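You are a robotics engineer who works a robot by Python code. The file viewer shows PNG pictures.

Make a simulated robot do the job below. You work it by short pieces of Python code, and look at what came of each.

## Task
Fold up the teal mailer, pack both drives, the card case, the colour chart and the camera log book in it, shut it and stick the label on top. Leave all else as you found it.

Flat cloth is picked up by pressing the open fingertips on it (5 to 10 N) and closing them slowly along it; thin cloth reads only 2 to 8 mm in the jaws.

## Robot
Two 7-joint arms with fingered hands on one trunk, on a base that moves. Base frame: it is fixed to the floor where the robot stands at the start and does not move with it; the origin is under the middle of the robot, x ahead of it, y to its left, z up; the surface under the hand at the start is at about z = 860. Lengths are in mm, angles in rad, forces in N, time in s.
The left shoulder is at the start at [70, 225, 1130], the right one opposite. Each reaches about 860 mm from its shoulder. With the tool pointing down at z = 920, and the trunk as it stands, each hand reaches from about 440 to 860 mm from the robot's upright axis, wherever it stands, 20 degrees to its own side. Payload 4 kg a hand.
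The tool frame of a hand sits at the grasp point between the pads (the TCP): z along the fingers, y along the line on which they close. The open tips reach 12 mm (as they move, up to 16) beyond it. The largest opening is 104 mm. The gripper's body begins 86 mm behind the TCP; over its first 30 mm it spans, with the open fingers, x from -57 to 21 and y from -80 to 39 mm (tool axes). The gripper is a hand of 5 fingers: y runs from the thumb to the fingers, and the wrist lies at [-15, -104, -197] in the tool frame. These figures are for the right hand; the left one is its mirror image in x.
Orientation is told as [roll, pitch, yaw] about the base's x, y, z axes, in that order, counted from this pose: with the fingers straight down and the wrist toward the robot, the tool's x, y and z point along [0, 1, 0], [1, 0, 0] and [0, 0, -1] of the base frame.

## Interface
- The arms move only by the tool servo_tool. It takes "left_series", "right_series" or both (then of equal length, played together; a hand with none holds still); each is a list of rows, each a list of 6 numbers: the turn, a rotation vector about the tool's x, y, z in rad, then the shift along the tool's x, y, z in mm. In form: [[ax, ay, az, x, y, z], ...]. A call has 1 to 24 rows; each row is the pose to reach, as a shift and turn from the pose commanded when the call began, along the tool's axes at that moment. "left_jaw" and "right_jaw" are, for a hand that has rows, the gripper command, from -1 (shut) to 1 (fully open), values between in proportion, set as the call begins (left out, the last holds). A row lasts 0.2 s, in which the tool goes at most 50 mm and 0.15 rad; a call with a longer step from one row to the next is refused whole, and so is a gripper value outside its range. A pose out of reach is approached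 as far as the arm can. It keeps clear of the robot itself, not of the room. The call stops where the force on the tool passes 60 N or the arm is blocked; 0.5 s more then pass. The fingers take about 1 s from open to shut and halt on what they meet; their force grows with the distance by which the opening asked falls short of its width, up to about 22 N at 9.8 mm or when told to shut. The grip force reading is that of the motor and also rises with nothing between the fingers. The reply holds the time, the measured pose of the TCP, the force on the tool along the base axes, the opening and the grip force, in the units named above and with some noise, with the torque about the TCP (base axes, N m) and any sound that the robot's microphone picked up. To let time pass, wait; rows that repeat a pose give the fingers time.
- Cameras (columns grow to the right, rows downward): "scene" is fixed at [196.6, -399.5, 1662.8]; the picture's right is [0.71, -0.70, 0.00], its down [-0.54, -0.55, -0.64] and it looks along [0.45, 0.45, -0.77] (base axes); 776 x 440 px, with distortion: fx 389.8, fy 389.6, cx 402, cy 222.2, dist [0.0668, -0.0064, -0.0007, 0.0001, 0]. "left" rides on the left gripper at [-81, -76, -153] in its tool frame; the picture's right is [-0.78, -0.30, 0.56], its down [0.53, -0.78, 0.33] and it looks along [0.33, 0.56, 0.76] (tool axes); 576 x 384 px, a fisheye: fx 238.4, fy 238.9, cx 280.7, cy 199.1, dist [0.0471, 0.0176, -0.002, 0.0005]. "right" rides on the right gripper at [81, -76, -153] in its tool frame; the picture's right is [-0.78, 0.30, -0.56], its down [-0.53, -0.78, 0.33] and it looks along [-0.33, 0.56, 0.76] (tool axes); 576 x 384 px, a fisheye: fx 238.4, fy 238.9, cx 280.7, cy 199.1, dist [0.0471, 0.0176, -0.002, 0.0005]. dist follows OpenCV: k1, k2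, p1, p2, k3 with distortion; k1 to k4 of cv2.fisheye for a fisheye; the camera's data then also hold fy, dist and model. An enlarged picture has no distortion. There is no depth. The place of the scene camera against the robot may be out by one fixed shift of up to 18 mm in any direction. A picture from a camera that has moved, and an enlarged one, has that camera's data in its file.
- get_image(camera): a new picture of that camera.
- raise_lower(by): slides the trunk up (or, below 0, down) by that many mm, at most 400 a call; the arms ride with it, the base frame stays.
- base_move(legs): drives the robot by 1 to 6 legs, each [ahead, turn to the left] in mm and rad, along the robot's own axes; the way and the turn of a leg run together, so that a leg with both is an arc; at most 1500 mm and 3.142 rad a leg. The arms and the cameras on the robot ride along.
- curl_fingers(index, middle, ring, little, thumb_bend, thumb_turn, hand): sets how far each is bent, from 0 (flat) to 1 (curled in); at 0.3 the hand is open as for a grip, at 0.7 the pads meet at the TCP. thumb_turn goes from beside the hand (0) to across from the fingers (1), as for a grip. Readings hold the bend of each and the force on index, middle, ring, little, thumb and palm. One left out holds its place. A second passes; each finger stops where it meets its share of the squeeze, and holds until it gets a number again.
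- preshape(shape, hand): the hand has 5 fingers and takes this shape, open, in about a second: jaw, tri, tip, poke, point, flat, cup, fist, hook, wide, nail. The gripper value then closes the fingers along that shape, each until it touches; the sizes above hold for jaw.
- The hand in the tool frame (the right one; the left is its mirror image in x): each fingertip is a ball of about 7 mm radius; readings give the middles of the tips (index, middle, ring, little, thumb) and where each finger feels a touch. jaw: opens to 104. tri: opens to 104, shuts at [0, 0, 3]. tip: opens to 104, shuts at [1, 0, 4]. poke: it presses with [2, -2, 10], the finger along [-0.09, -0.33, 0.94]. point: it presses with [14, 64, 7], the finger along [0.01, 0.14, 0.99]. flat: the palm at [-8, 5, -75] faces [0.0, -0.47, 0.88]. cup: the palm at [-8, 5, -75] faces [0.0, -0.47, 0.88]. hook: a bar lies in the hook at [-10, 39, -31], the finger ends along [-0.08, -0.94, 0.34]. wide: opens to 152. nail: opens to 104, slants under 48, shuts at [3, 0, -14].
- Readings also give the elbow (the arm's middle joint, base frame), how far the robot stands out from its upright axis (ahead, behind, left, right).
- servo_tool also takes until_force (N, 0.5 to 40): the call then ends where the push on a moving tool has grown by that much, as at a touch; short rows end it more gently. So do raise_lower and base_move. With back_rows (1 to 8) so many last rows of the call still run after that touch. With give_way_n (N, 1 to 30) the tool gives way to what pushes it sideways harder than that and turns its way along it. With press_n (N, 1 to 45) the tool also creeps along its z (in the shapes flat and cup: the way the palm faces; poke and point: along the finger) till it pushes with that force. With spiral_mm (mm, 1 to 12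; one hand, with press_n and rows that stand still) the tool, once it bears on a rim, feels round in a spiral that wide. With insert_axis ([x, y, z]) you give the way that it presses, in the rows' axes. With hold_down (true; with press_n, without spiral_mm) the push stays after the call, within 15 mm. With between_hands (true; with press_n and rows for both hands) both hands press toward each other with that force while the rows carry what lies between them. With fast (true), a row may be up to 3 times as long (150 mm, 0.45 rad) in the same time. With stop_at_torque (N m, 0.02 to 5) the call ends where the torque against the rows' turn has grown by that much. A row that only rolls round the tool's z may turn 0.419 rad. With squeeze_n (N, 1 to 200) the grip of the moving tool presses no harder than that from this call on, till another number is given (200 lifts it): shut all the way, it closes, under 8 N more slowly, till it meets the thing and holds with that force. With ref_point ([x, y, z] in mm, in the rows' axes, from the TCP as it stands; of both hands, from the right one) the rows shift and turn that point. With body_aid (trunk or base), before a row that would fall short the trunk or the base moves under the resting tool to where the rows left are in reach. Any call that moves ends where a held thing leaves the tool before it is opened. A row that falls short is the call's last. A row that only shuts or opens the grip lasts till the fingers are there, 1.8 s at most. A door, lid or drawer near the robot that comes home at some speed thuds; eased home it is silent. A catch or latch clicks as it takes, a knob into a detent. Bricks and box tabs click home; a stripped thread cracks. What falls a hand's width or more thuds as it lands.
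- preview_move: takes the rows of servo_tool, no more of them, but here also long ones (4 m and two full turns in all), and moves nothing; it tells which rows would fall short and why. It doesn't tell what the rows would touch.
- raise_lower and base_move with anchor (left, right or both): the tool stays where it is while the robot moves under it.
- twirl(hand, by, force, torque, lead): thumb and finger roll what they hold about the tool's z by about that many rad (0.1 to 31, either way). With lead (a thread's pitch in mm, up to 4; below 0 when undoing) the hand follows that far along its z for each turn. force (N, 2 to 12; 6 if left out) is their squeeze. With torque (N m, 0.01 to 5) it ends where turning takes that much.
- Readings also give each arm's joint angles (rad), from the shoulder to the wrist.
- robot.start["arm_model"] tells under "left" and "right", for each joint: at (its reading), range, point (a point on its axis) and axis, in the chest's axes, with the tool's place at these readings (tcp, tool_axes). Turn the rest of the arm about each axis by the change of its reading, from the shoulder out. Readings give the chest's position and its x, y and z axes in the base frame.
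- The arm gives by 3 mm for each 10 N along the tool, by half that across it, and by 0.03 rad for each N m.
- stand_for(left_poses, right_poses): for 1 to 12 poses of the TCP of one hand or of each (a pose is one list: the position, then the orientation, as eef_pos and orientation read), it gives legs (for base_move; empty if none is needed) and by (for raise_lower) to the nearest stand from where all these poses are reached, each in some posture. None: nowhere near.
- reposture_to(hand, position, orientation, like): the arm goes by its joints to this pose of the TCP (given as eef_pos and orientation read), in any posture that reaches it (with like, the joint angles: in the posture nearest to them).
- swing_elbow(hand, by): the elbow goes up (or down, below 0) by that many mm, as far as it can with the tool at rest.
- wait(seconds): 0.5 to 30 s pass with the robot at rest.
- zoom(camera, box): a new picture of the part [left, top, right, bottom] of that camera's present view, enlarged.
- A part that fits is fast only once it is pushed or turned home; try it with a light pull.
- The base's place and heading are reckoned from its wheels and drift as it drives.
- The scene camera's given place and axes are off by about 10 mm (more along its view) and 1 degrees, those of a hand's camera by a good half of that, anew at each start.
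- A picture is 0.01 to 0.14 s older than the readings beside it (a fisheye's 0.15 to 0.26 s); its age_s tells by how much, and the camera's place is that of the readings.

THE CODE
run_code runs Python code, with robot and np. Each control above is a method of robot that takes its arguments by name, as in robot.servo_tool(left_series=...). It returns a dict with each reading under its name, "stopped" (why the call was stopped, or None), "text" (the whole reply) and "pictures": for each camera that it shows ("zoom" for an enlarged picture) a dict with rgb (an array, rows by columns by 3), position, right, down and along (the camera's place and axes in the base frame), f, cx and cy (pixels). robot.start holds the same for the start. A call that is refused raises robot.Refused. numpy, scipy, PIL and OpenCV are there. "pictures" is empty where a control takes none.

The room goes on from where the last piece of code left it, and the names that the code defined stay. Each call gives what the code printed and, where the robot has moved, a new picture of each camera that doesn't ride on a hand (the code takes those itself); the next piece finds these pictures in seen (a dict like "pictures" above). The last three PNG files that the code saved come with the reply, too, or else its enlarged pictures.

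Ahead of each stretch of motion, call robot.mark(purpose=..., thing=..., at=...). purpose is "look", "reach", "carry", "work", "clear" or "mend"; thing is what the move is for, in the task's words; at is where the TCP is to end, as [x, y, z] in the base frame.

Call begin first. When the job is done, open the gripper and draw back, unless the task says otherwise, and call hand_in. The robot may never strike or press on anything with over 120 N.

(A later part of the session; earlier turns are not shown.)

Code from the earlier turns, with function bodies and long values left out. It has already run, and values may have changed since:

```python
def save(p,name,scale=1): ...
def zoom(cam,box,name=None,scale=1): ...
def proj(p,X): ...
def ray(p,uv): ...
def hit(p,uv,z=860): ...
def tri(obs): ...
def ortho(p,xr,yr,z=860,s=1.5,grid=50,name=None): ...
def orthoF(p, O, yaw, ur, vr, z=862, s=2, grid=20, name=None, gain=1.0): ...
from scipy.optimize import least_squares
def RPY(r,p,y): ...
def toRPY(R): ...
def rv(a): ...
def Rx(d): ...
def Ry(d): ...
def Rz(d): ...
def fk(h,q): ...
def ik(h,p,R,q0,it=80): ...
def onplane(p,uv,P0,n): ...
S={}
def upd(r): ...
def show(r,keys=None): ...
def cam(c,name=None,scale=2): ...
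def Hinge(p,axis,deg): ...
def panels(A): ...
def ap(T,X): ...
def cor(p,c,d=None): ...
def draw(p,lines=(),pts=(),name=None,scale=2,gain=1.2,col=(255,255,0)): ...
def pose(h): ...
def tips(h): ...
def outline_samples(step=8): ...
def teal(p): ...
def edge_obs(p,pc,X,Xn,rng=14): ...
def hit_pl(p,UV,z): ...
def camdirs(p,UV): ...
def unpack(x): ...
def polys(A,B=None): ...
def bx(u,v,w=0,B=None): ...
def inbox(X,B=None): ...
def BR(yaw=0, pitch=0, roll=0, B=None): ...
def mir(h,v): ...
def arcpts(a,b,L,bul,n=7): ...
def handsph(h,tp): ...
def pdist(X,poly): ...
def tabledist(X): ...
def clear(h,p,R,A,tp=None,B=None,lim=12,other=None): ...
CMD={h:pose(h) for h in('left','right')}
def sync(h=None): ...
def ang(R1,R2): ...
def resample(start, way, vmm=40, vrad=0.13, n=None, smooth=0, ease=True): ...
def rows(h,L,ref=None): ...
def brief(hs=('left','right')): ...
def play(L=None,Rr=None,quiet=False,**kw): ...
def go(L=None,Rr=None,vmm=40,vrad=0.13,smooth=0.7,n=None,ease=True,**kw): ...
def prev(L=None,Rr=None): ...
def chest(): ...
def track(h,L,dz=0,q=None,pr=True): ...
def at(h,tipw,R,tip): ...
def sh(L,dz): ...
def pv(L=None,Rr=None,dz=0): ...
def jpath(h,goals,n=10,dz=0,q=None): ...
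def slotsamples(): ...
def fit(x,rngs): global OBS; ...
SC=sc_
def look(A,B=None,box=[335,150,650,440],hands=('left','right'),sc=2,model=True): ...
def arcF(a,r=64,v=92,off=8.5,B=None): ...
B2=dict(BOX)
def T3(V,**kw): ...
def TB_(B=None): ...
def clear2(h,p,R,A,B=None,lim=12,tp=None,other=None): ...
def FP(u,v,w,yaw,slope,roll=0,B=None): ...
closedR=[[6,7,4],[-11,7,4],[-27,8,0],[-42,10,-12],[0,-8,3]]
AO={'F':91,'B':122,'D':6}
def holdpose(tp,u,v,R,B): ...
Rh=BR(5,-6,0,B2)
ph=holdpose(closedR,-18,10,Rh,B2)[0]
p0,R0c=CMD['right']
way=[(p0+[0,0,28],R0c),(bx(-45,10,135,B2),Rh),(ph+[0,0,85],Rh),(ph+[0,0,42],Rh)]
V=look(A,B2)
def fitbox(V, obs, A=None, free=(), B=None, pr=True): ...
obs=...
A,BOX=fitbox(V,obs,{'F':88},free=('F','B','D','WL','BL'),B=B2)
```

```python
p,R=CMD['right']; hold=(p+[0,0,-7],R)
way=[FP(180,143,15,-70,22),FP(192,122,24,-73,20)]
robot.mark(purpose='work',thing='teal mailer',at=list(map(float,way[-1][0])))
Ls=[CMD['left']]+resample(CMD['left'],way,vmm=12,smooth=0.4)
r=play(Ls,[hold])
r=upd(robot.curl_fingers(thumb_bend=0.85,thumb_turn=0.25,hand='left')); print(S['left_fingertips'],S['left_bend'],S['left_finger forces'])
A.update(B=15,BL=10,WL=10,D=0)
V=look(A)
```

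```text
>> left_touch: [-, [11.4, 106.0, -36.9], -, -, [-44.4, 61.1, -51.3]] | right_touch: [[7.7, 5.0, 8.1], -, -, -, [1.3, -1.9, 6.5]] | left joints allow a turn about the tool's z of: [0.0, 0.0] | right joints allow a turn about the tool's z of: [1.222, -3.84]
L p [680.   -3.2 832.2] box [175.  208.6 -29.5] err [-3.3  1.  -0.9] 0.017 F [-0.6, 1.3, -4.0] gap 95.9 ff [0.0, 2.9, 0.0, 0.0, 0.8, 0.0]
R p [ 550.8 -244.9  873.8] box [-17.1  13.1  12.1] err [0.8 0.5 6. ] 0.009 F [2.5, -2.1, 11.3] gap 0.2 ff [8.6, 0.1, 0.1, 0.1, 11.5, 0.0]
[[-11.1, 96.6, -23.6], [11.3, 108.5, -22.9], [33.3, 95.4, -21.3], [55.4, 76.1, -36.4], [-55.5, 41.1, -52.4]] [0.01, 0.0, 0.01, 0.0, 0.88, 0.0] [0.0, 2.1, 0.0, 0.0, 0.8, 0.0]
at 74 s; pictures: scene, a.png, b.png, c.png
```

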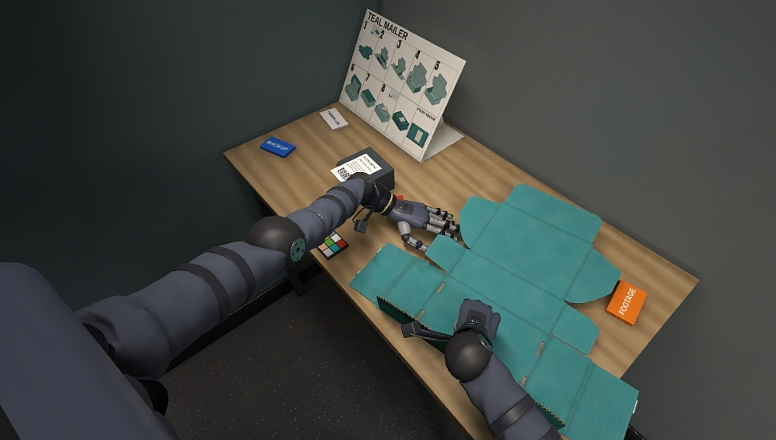

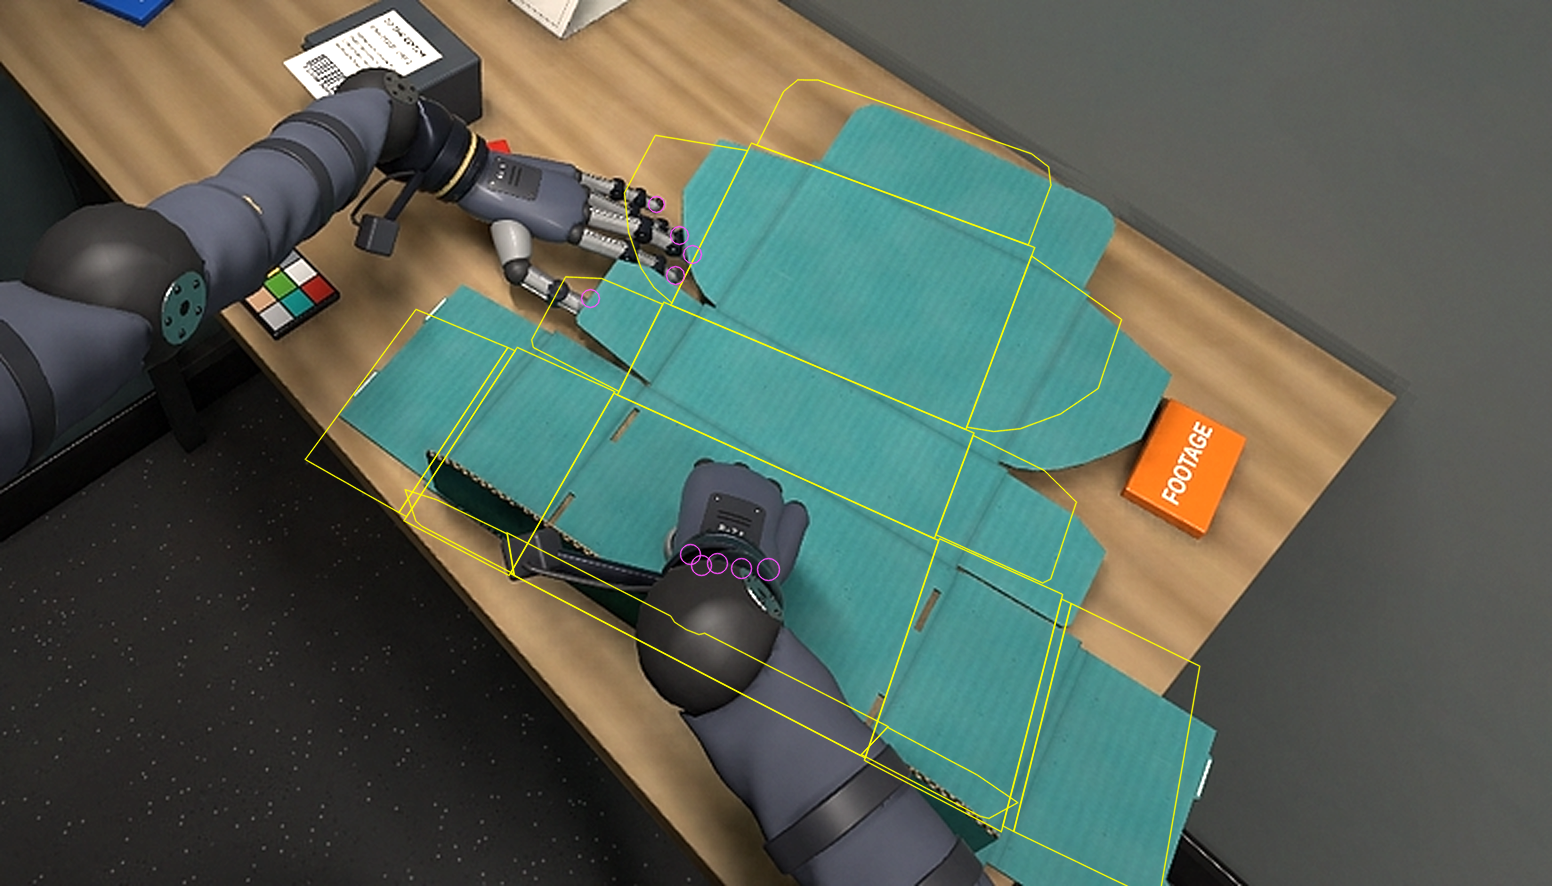

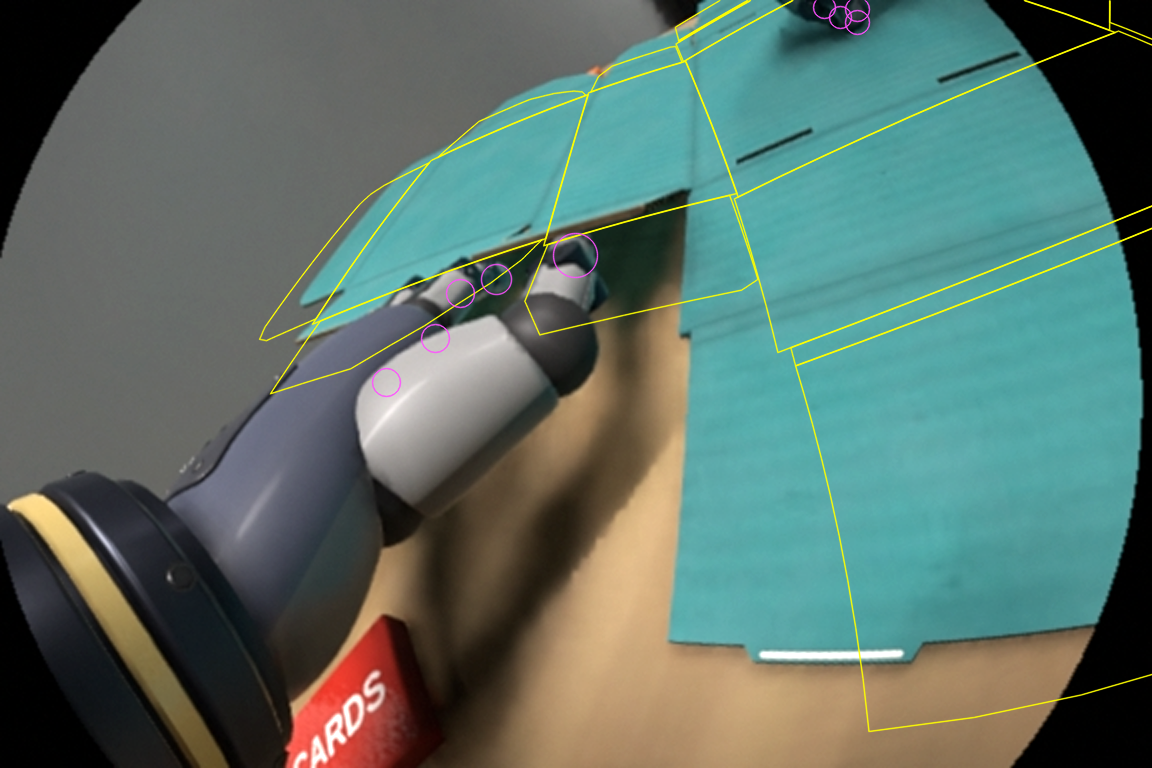

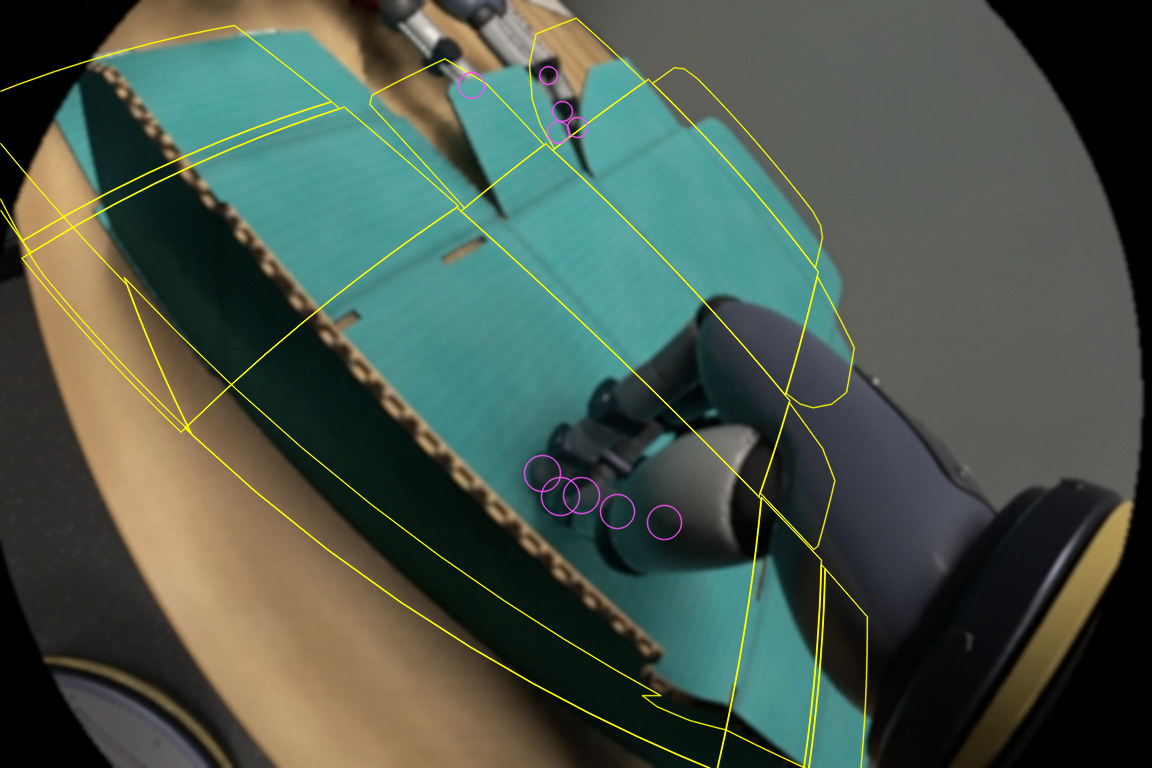

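```python
obs=[('scene',(625,425),'base',(44,119)),('scene',(928,610),'base',(44,-119)),('scene',(881,695),'base',(-27,-119)),('scene',(572,495),'base',(-27,119)),
('right',(444,260),'base',(27,119)),('right',(484,241),'base',(61,119)),('right',(357,316),'base',(-27,119)),
('scene',(428,452),'FL',(-150,201)),('scene',(997,836),'FR',(-150,-201)),('scene',(718,141),'WL',(298,191)),('scene',(684,192),'WL',(238,191)),('scene',(1171,376),'WR',(298,-191)),('scene',(714,305),'D',(170,117)),('right',(592,176),'D',(170,117)),('right',(624,58),'WL',(298,191)),('scene',(577,321),'BL',(89,200)),('right',(450,90),'BL',(89,200)),('scene',(1106,549),'BR',(150,-201)),('scene',(461,285),'IL',(78,300.5)),('scene',(341,414),'IL',(-78,300.5))]
BOX['yaw']=8
A,BOX=fitbox(V,obs,A,free=('F','B','D','WL','BL'))
print(inbox(tips('left')),inbox(tips('right')))
print(clear('left',*pose('left'),A)); print(polys(A)['WR'].round())
_=zoom('scene',[385,175,505,275],'a.png',2); _=zoom('right',[190,0,340,120],'b.png',2); _=zoom('left',[170,80,340,200],'c.png',2)
```

```text
{'x': 574.5, 'y': -259.6, 'yaw': 8.9, 'z': 861.7} {'F': 84.4, 'B': 13.1, 'D': -2.1, 'WL': 15.2, 'BL': 27.7} [1.7 2.4 1.  1.3 2.3 0.6 0.6 1.6 1.  2.  1.7 1.3 0.6 1.7 2.2 0.9 0.7 0.7 1.2 3.8]
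[[170.22 154.7   21.3 ]
 [195.42 153.66  24.02]
 [210.26 173.88  18.62]
 [220.66 203.94  27.39]
 [104.04 191.69  32.84]] [[-18.85  26.92   7.06]
 [-13.98   8.97   8.4 ]
 [-10.1   -6.45  12.82]
 [ -6.   -21.77  23.92]
 [-23.22  17.01  10.83]]
{'BL': ('tT', 1), 'WL': ('m7', 1)}
[[ 755. -348.  881.]
 [ 762. -364.  882.]
 [ 774. -378.  884.]
 [ 800. -396.  888.]
 [ 831. -409.  894.]
 [ 888. -400.  905.]
 [ 900. -325.  910.]]
at 74 s; pictures: a.png, b.png, c.png
```

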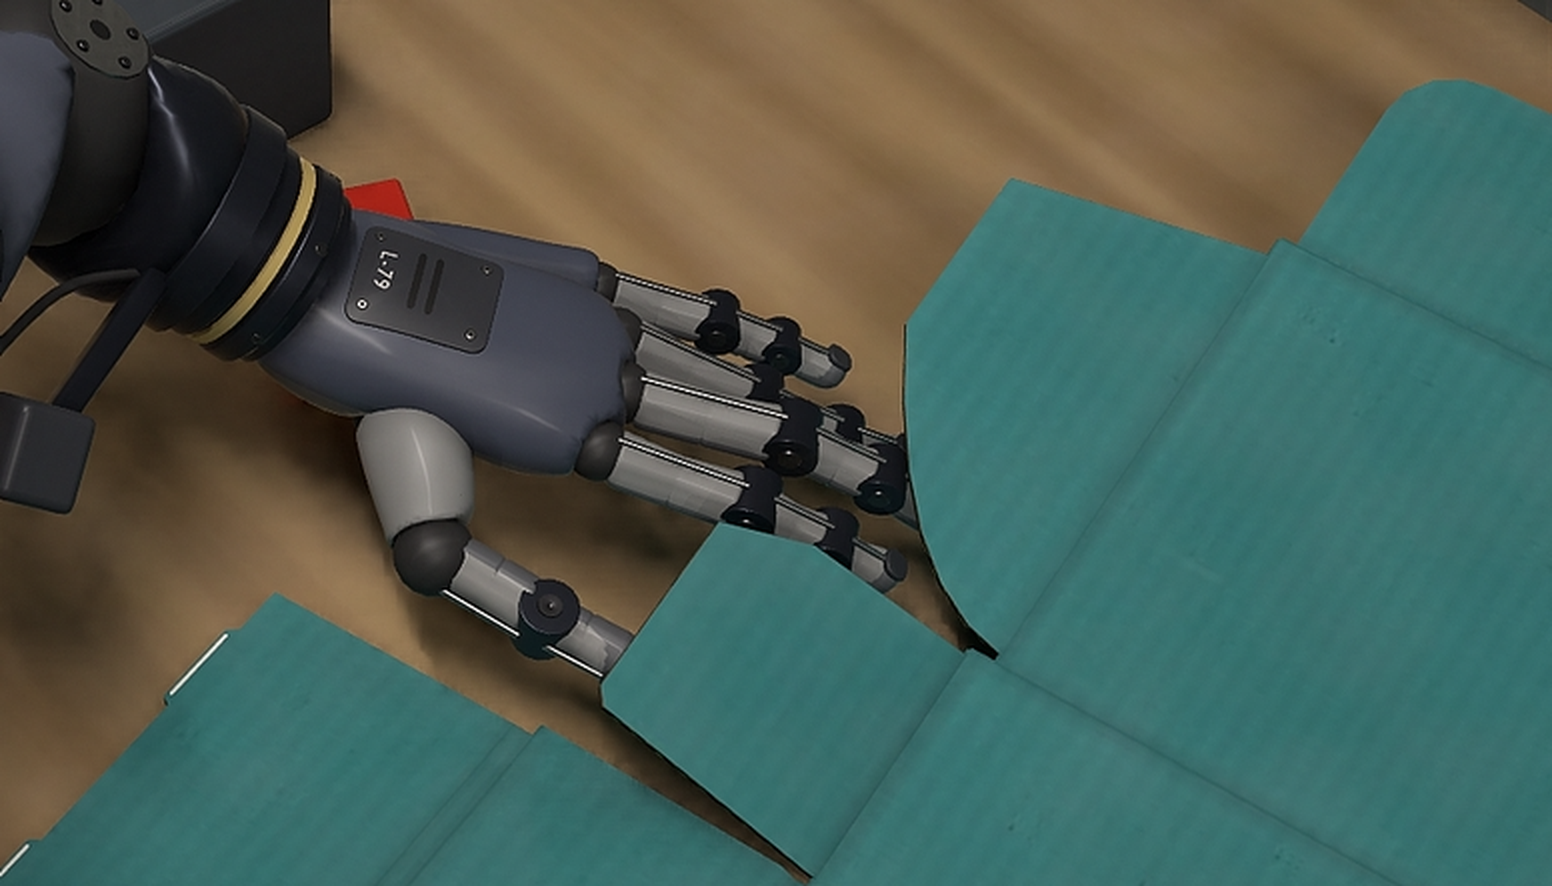

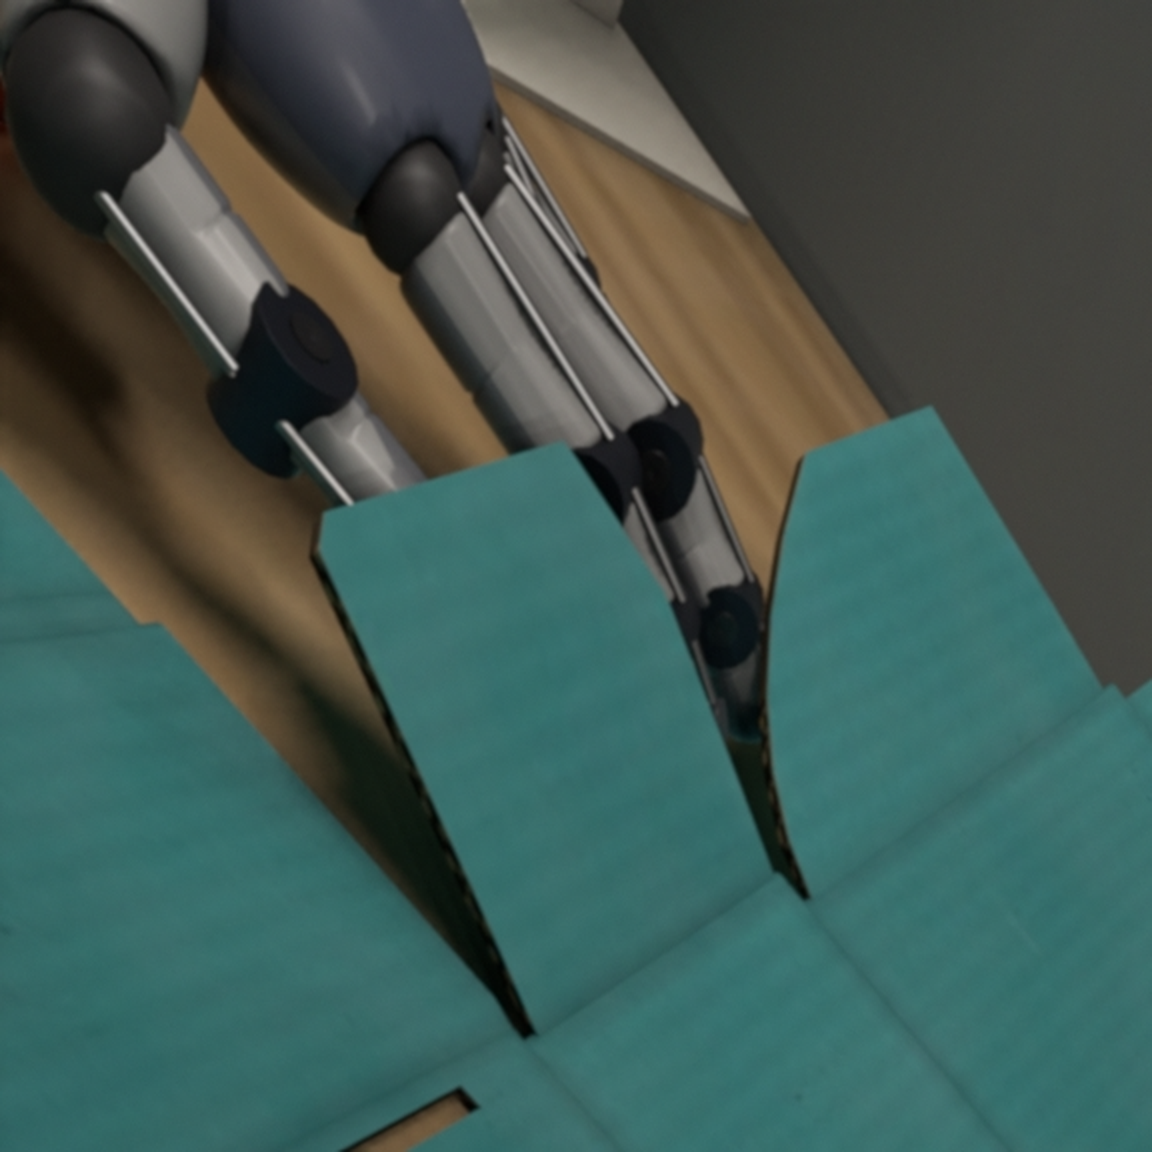

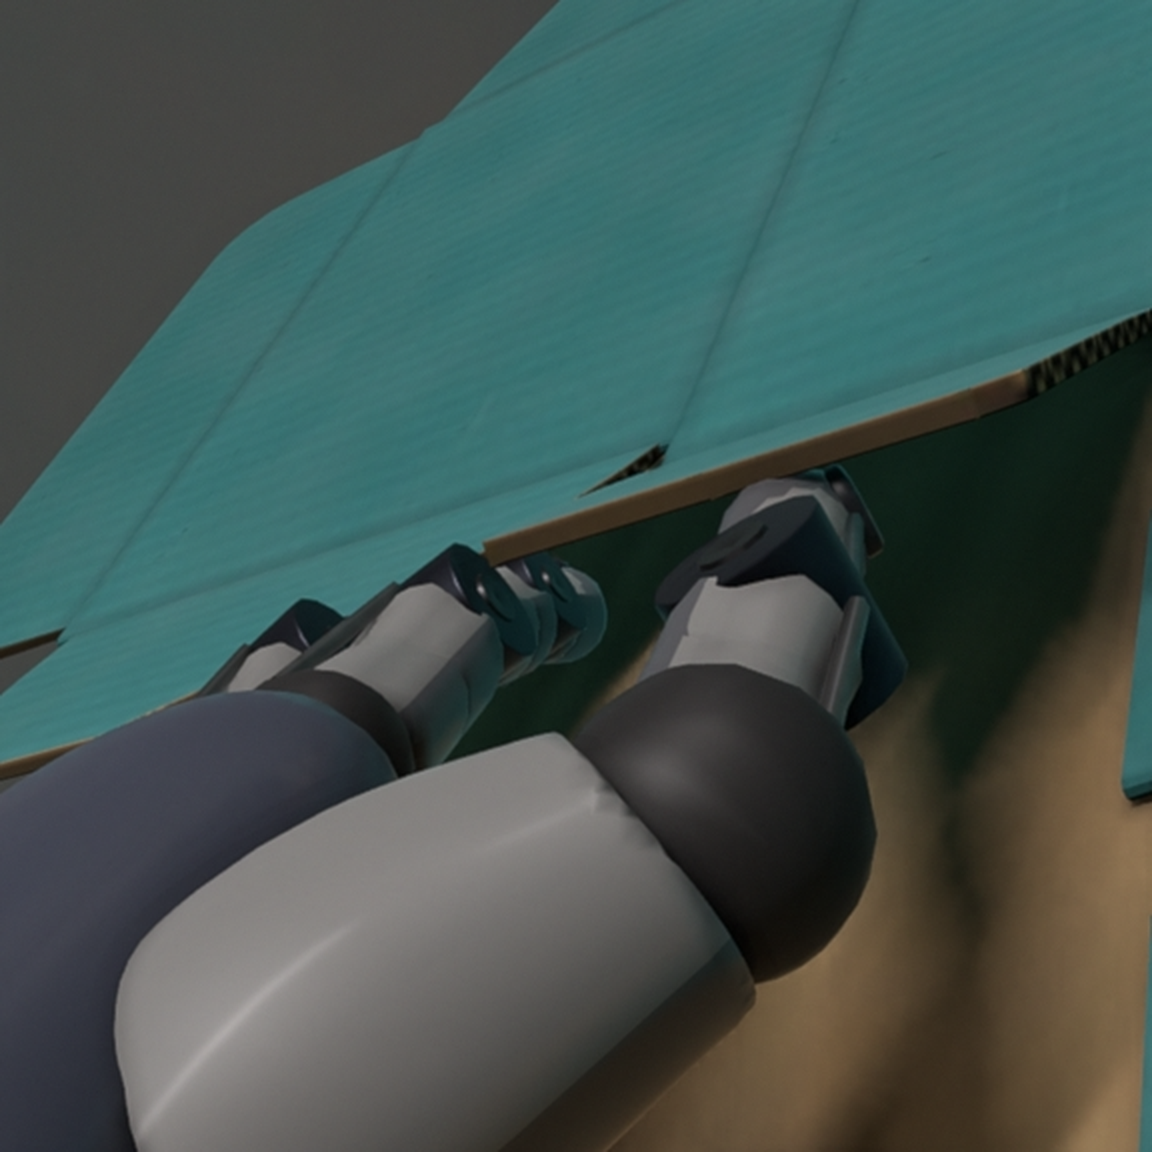

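```python
r=upd(robot.wait(seconds=0.5)); print(r['text'])
```

```text
time_s: 74.2
left_eef_pos: [680.2, -3.2, 832.2]
left_orientation: [-0.003, -0.295, -0.979]
left_wrist_force: [0.3, 1.5, -0.1]
left_mean force: [0.91, 1.3, 0.07]
left_wrist_torque: [0.06, 0.11, 0.05]
left_finger_gap: 73.3
left_finger_force: 1.8
left_shape: fingers
left_bend: [0.01, 0.0, 0.01, 0.0, 0.82, 0.09]
left_finger forces: [0.0, 2.1, 0.0, 0.0, 0.8, 0.0]
left_fingertips: [[-11.1, 96.6, -23.6], [11.3, 108.5, -22.9], [33.3, 95.4, -21.3], [55.4, 76.1, -36.4], [-66.5, 34.2, -54.0]]
left_touch: [-, [10.0, 106.4, -36.3], -, -, [-73.3, 38.3, -55.8]]
left_joint angles: [1.073, 0.154, 0.194, 0.138, 0.906, -1.201, -1.745]
left_elbow: [342.1, 31.8, 1115.0]
right_eef_pos: [550.8, -244.9, 873.8]
right_orientation: [-0.004, -0.113, 0.439]
right_wrist_force: [2.8, -1.2, 10.8]
right_mean force: [1.99, -1.65, 11.09]
right_wrist_torque: [0.02, -0.03, 0.02]
right_finger_gap: 0.2
right_finger_force: 6.4
right_shape: jaw
right_bend: [0.69, 0.71, 0.71, 0.71, 0.72, 1.0]
right_finger forces: [8.3, 0.0, 0.0, 0.0, 11.6, 0.0]
right_fingertips: [[7.7, 4.0, 5.5], [-10.9, 3.8, 4.2], [-26.8, 3.7, -0.2], [-42.7, 4.6, -11.2], [-0.6, -2.5, 1.0]]
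right_touch: [[6.5, 3.8, 8.5], -, -, -, [0.9, -2.3, 7.1]]
right_joint angles: [0.721, 0.476, -1.192, 1.873, 0.213, -1.264, 1.009]
right_elbow: [375.2, -612.2, 1031.9]
trunk travel left (down, up): [-747.0, 193.0]
robot x, y, heading: [35.7, -311.2, 0.193]
stands out: [776.0, 270.0, 394.0, 431.0]
chest position: [34.2, -311.6, 1254.7]
chest axes: [[0.9821, 0.1884, 0.0003], [-0.1884, 0.9821, 0.0], [-0.0003, -0.0001, 1.0]]
at 74 s; pictures: scene
```

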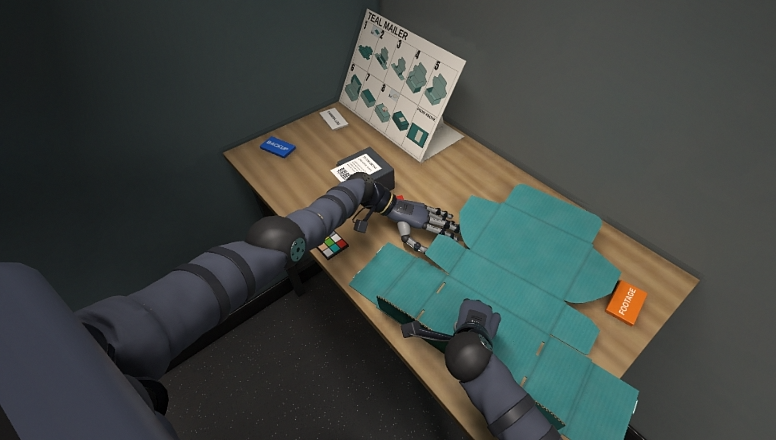

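```python
r=upd(robot.curl_fingers(thumb_bend=0.7,thumb_turn=0.55,hand='left')); print(S['left_fingertips'][4],S['left_bend'])
p,R=CMD['right']; hold=(p+[0,0,-7],R)
r=play(Rr=[hold]*3); print(S['left_fingertips'][4],S['left_bend'],S['left_finger forces'],inbox(tips('left')))
A['BL']=0
V=look(A)
```

```text
[-82.7, 13.3, -45.7] [0.01, 0.0, 0.02, 0.0, 0.72, 0.18]
  >> left_mean force: [0.52, 1.25, -1.99] | left_touch: [-, [11.6, 106.3, -31.8], -, -, -] | right_mean force: [-0.1, -5.04, 23.87] | right_touch: [[7.9, 4.3, 8.8], -, -, -, [1.2, -4.0, 7.6]] | right joints allow a turn about the tool's z of: [1.222, -3.84]
R p [ 550.7 -244.7  873.7] box [-21.2  18.4  12. ] err [ 0.7  0.7 12.9] 0.018 F [-0.9, -4.7, 25.3] gap 0.2 ff [11.0, 0.1, 0.1, 0.0, 21.8, 0.0]
[-82.7, 13.3, -45.7] [0.01, 0.01, 0.02, 0.0, 0.72, 0.18] [0.0, 2.2, 0.1, 0.0, 0.1, 0.0] [[168.74 153.47  21.51]
 [194.48 155.51  19.58]
 [208.62 172.06  20.03]
 [219.18 202.71  27.63]
 [ 67.46 201.31  18.73]]
at 76 s; pictures: scene, a.png, b.png, c.png
```

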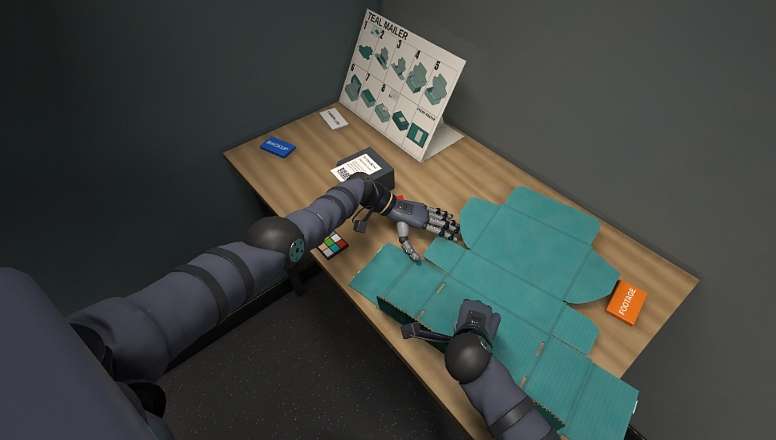

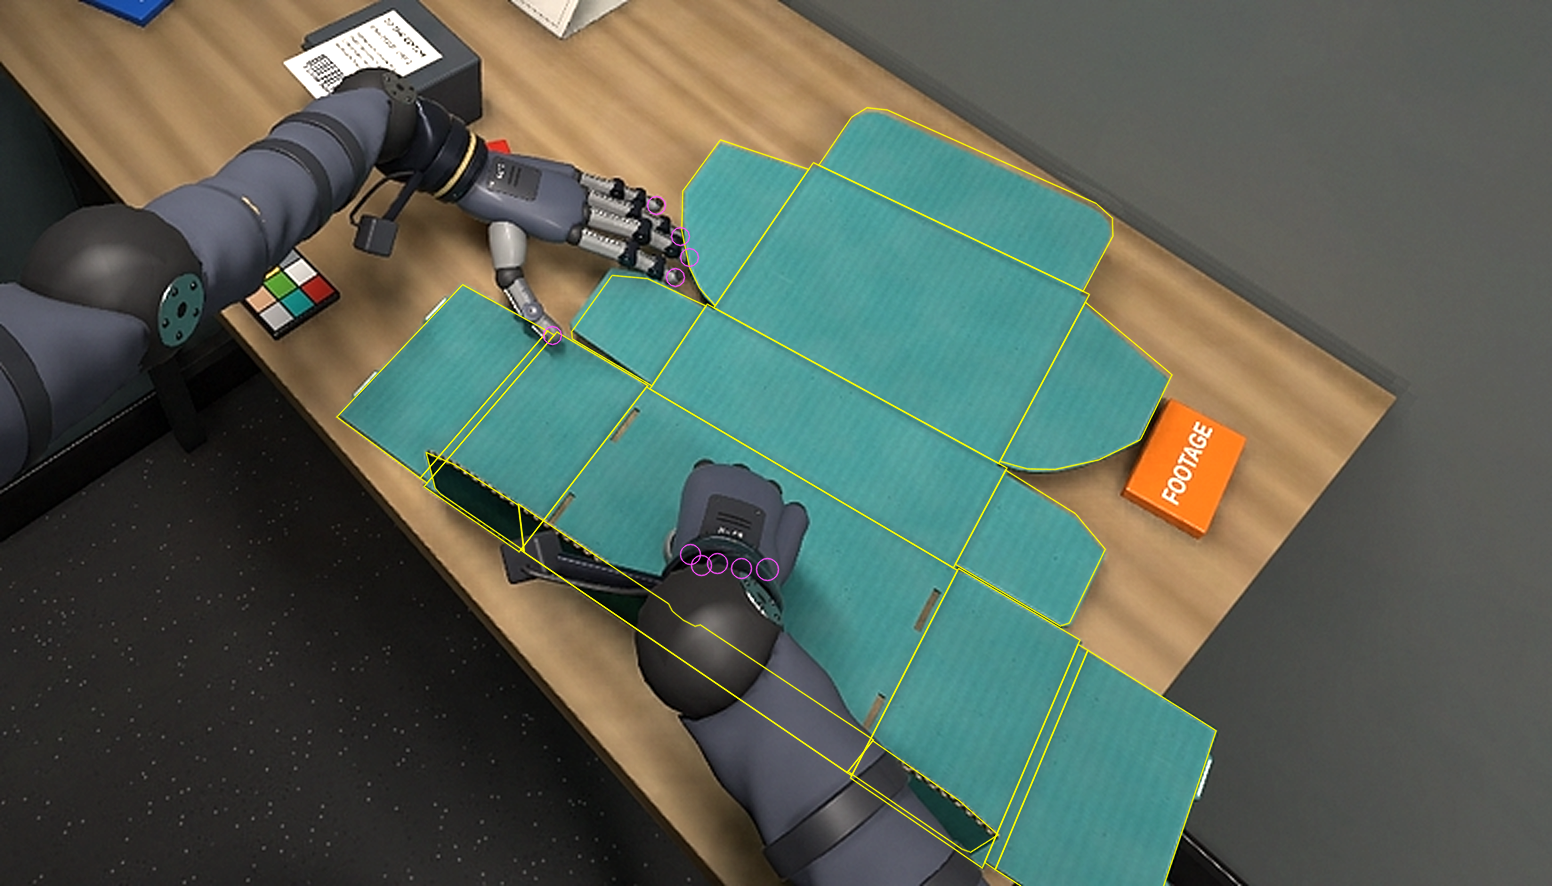

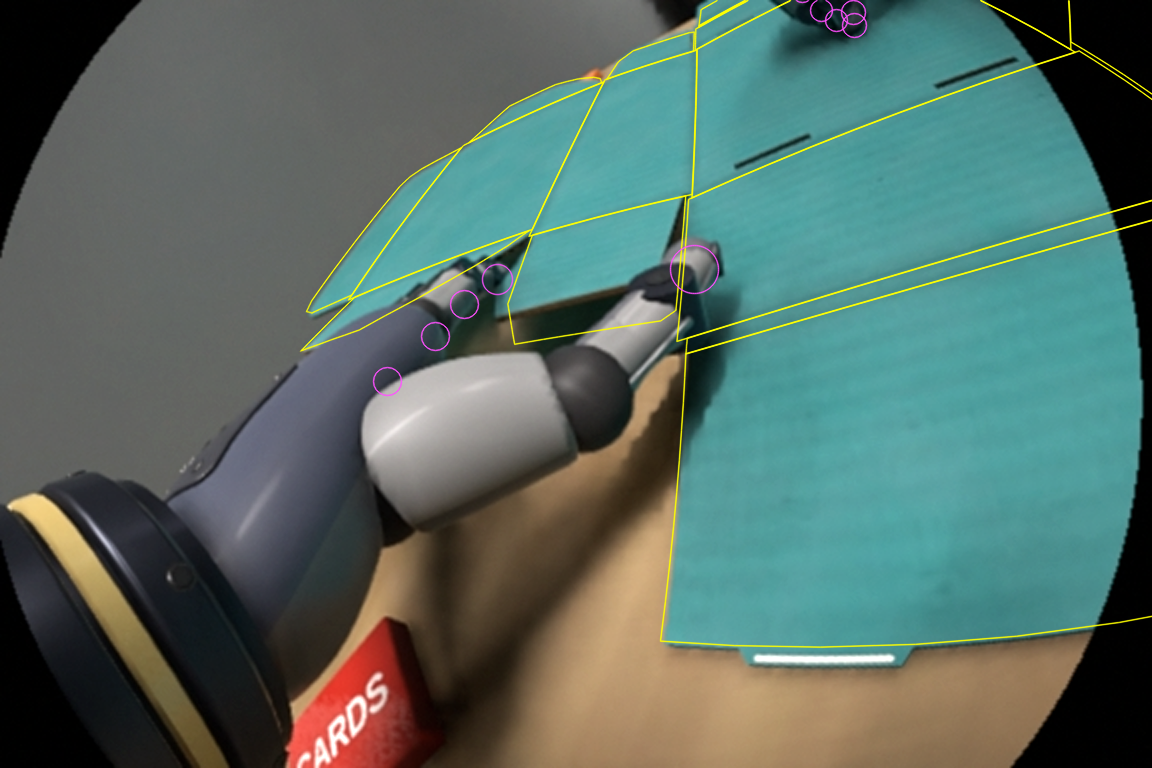

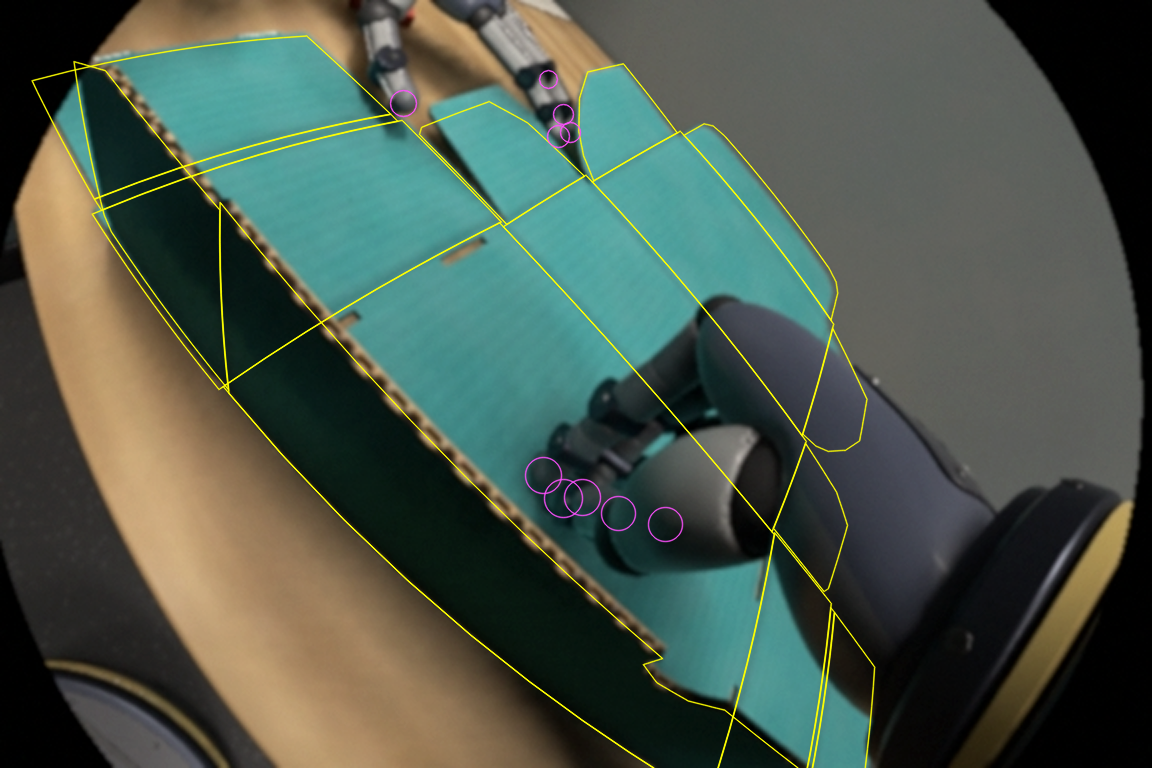

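```python
def rotB(P,ref,dth,dhand,dv=0,dr=0):
    p,R=P; X=p+R@ref; q=inbox(X); d=np.array([q[0]-81.5,q[2]]); r_=np.hypot(*d)+dr; a=np.arctan2(d[1],d[0])+np.radians(dth)
    X2=bx(81.5+r_*np.cos(a),q[1]+dv,r_*np.sin(a)); R2=Rz(BOX['yaw'])@Ry(-dhand)@Rz(-BOX['yaw'])@R
    return (X2-R2@ref,R2)
P0=CMD['left']; refm=np.array([11.3,104,-24.])
way=[rotB(P0,refm,d,0.55*d,-min(8,d*0.2),min(5,d*0.1)) for d in(10,20,30,40)]
for w,d in zip(way,(10,20,30,40)): print(clear2('left',*w,dict(A,B=13+d*0.85,WL=24,BL=9),lim=8))
pv(way)
robot.mark(purpose='work',thing='teal mailer',at=list(map(float,way[-1][0])))
r=go(way,vmm=12,vrad=0.06,smooth=0.4); print(inbox(tips('left'))); brief(['right'])
A.update(B=46,WL=25,BL=9)
V=look(A,box=[335,110,650,440])
```

```text
{'BL': ('i6', 5), 'WL': ('iT', 3)}
{'WL': ('iT', -1)}
{'WL': ('iT', -3)}
{'WL': ('m7', -4)}
every row is in reach
  >> right_touch: [[8.1, 5.1, 8.8], -, -, -, [1.2, -3.2, 7.6]] | left joints allow a turn about the tool's z of: [1.745, -0.873]
L p [665.  -14.2 889.5] box [127.3 228.5  27.8] err [-2.9  0.5  0.3] 0.015 F [0.2, -1.2, 0.1] gap 101.7 ff [0.0, 0.1, 0.1, 0.1, 0.0, 0.0]
[[130.97 146.94  84.38]
 [153.71 144.51  96.06]
 [169.91 164.53  98.03]
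 [176.92 195.14 109.12]
 [ 39.39 198.48  35.78]]
R p [ 550.6 -244.6  873.7] box [-21.3  18.5  12. ] err [ 0.6  0.8 12.9] 0.018 F [1.2, -4.6, 23.0] gap 0.2 ff [11.5, 0.0, 0.0, 0.0, 19.2, 0.0]
at 78 s; pictures: scene, a.png, b.png, c.png
```

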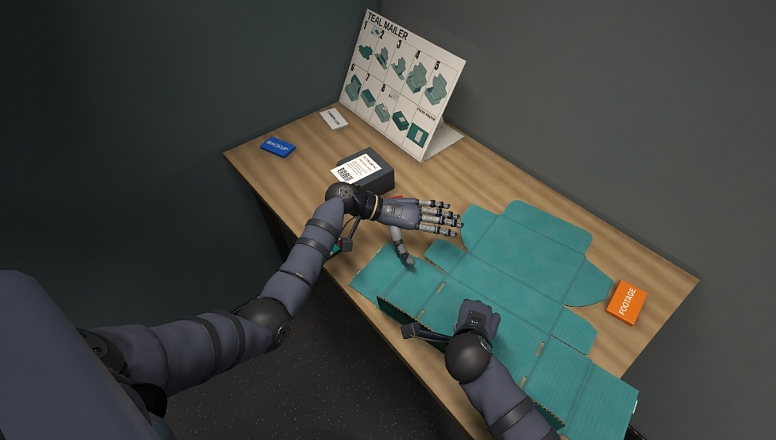

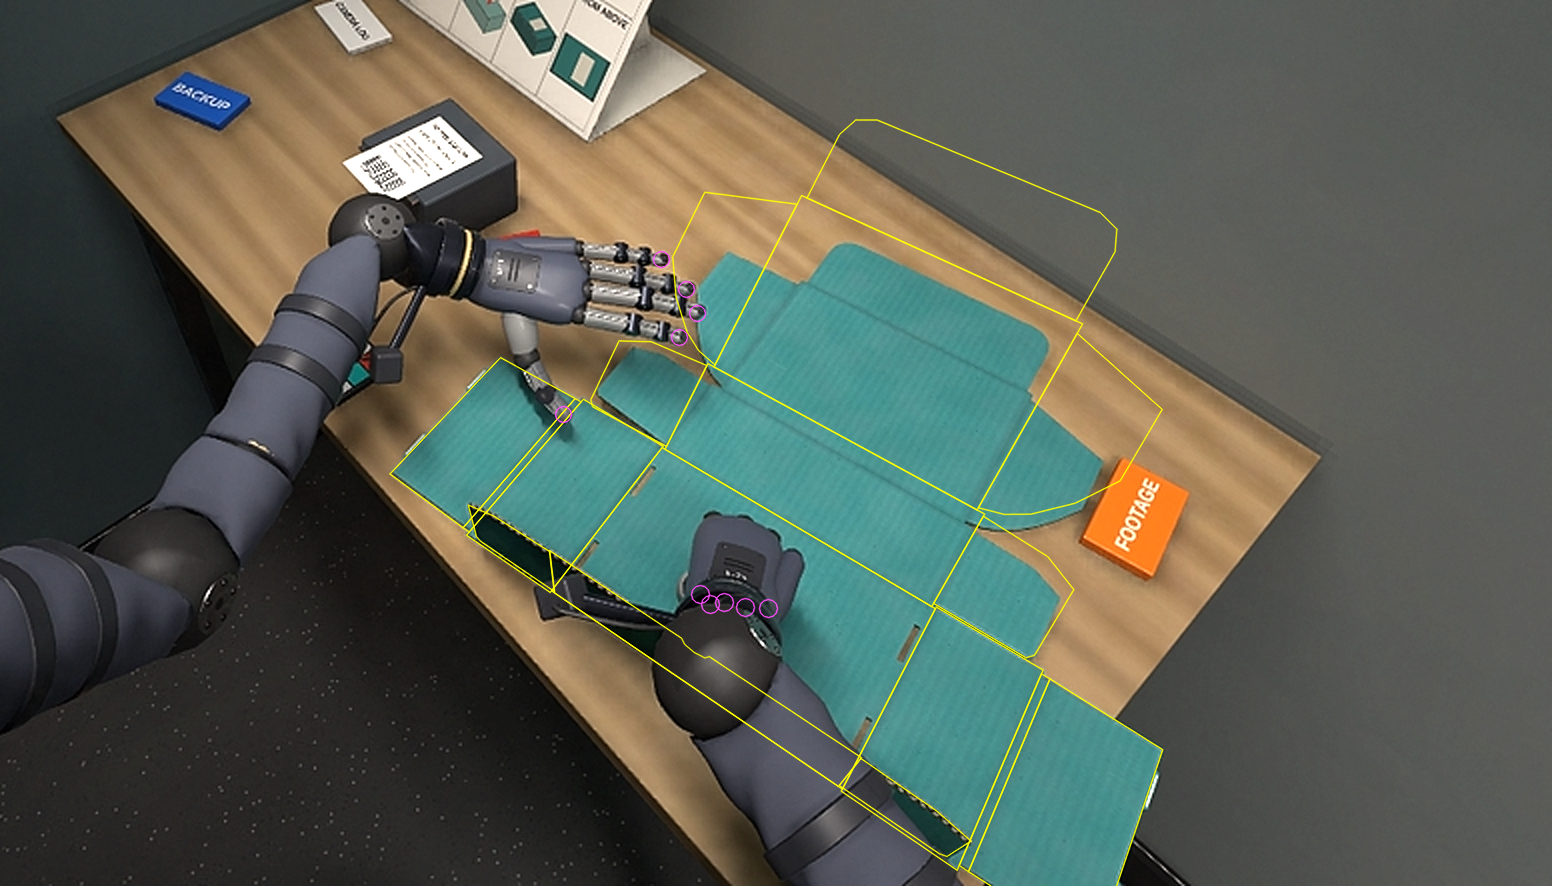

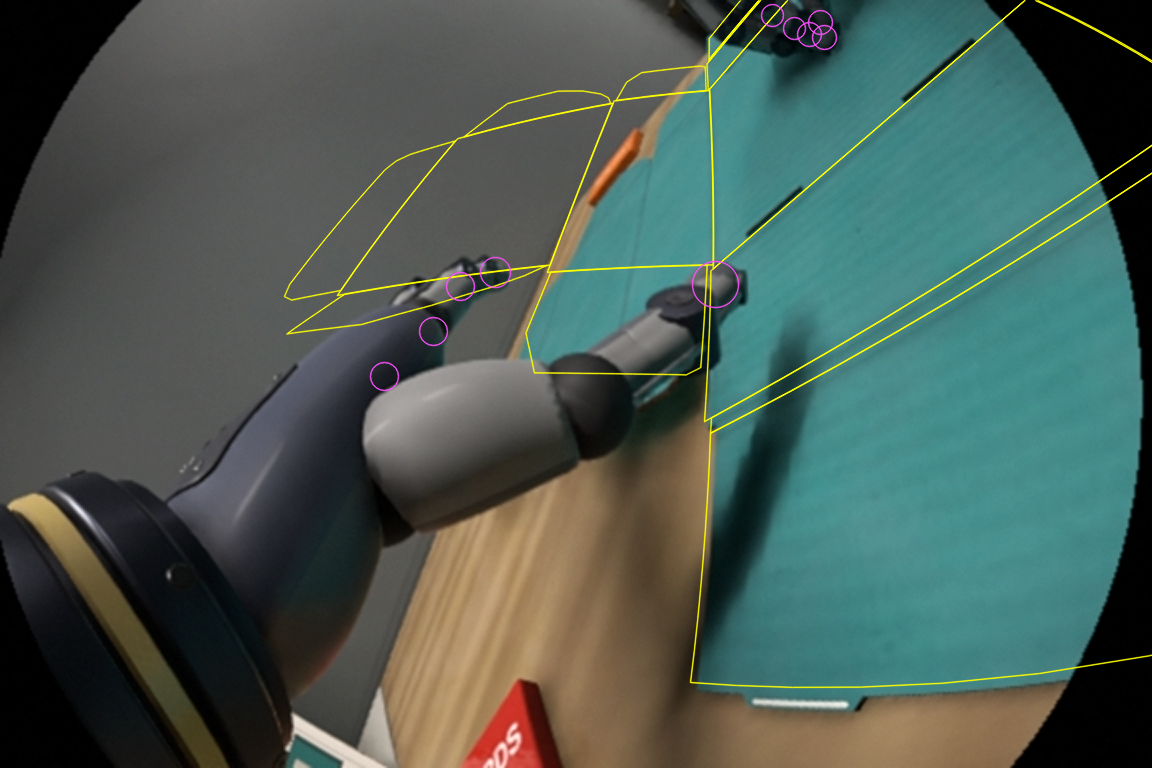

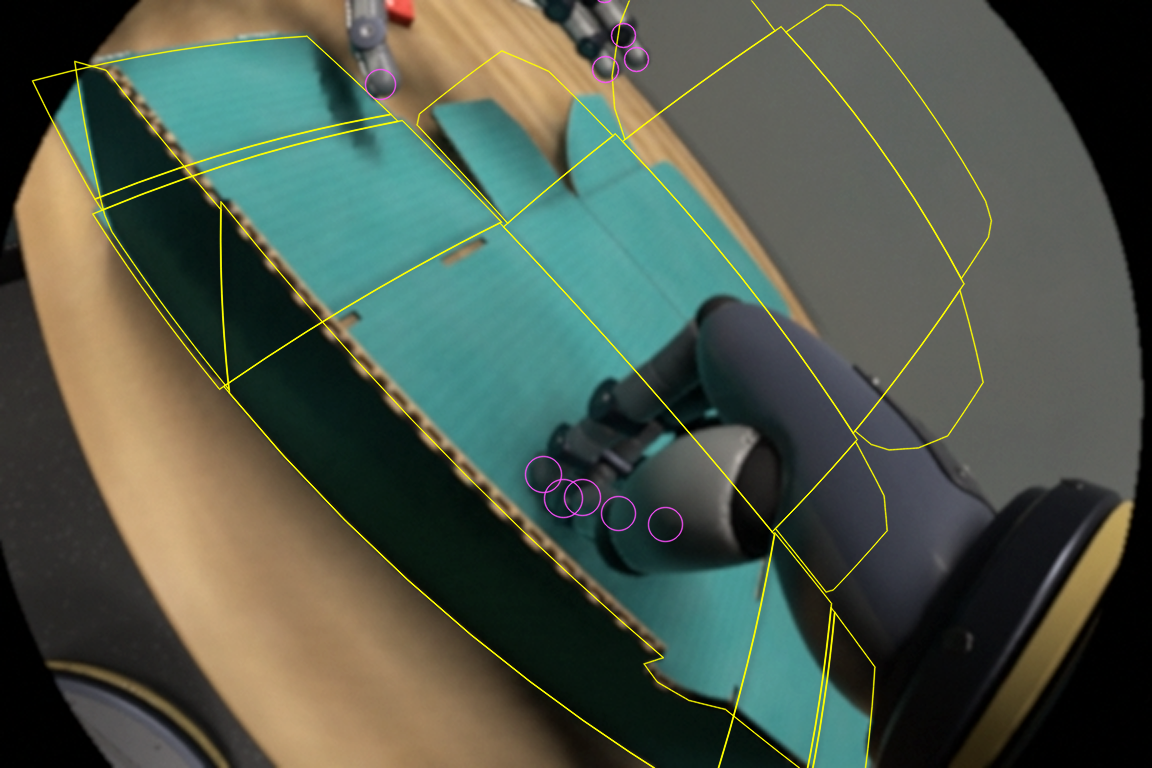

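```python
V2=dict(V); V2['scene']=cor(zoom('scene',[385,175,505,275],'a.png',2),'scene'); V2['right']=cor(zoom('right',[200,20,360,140],'b.png',2),'right')
_=zoom('left',[200,120,380,260],'c.png',2)
```

```text
at 78 s; pictures: a.png, b.png, c.png
```

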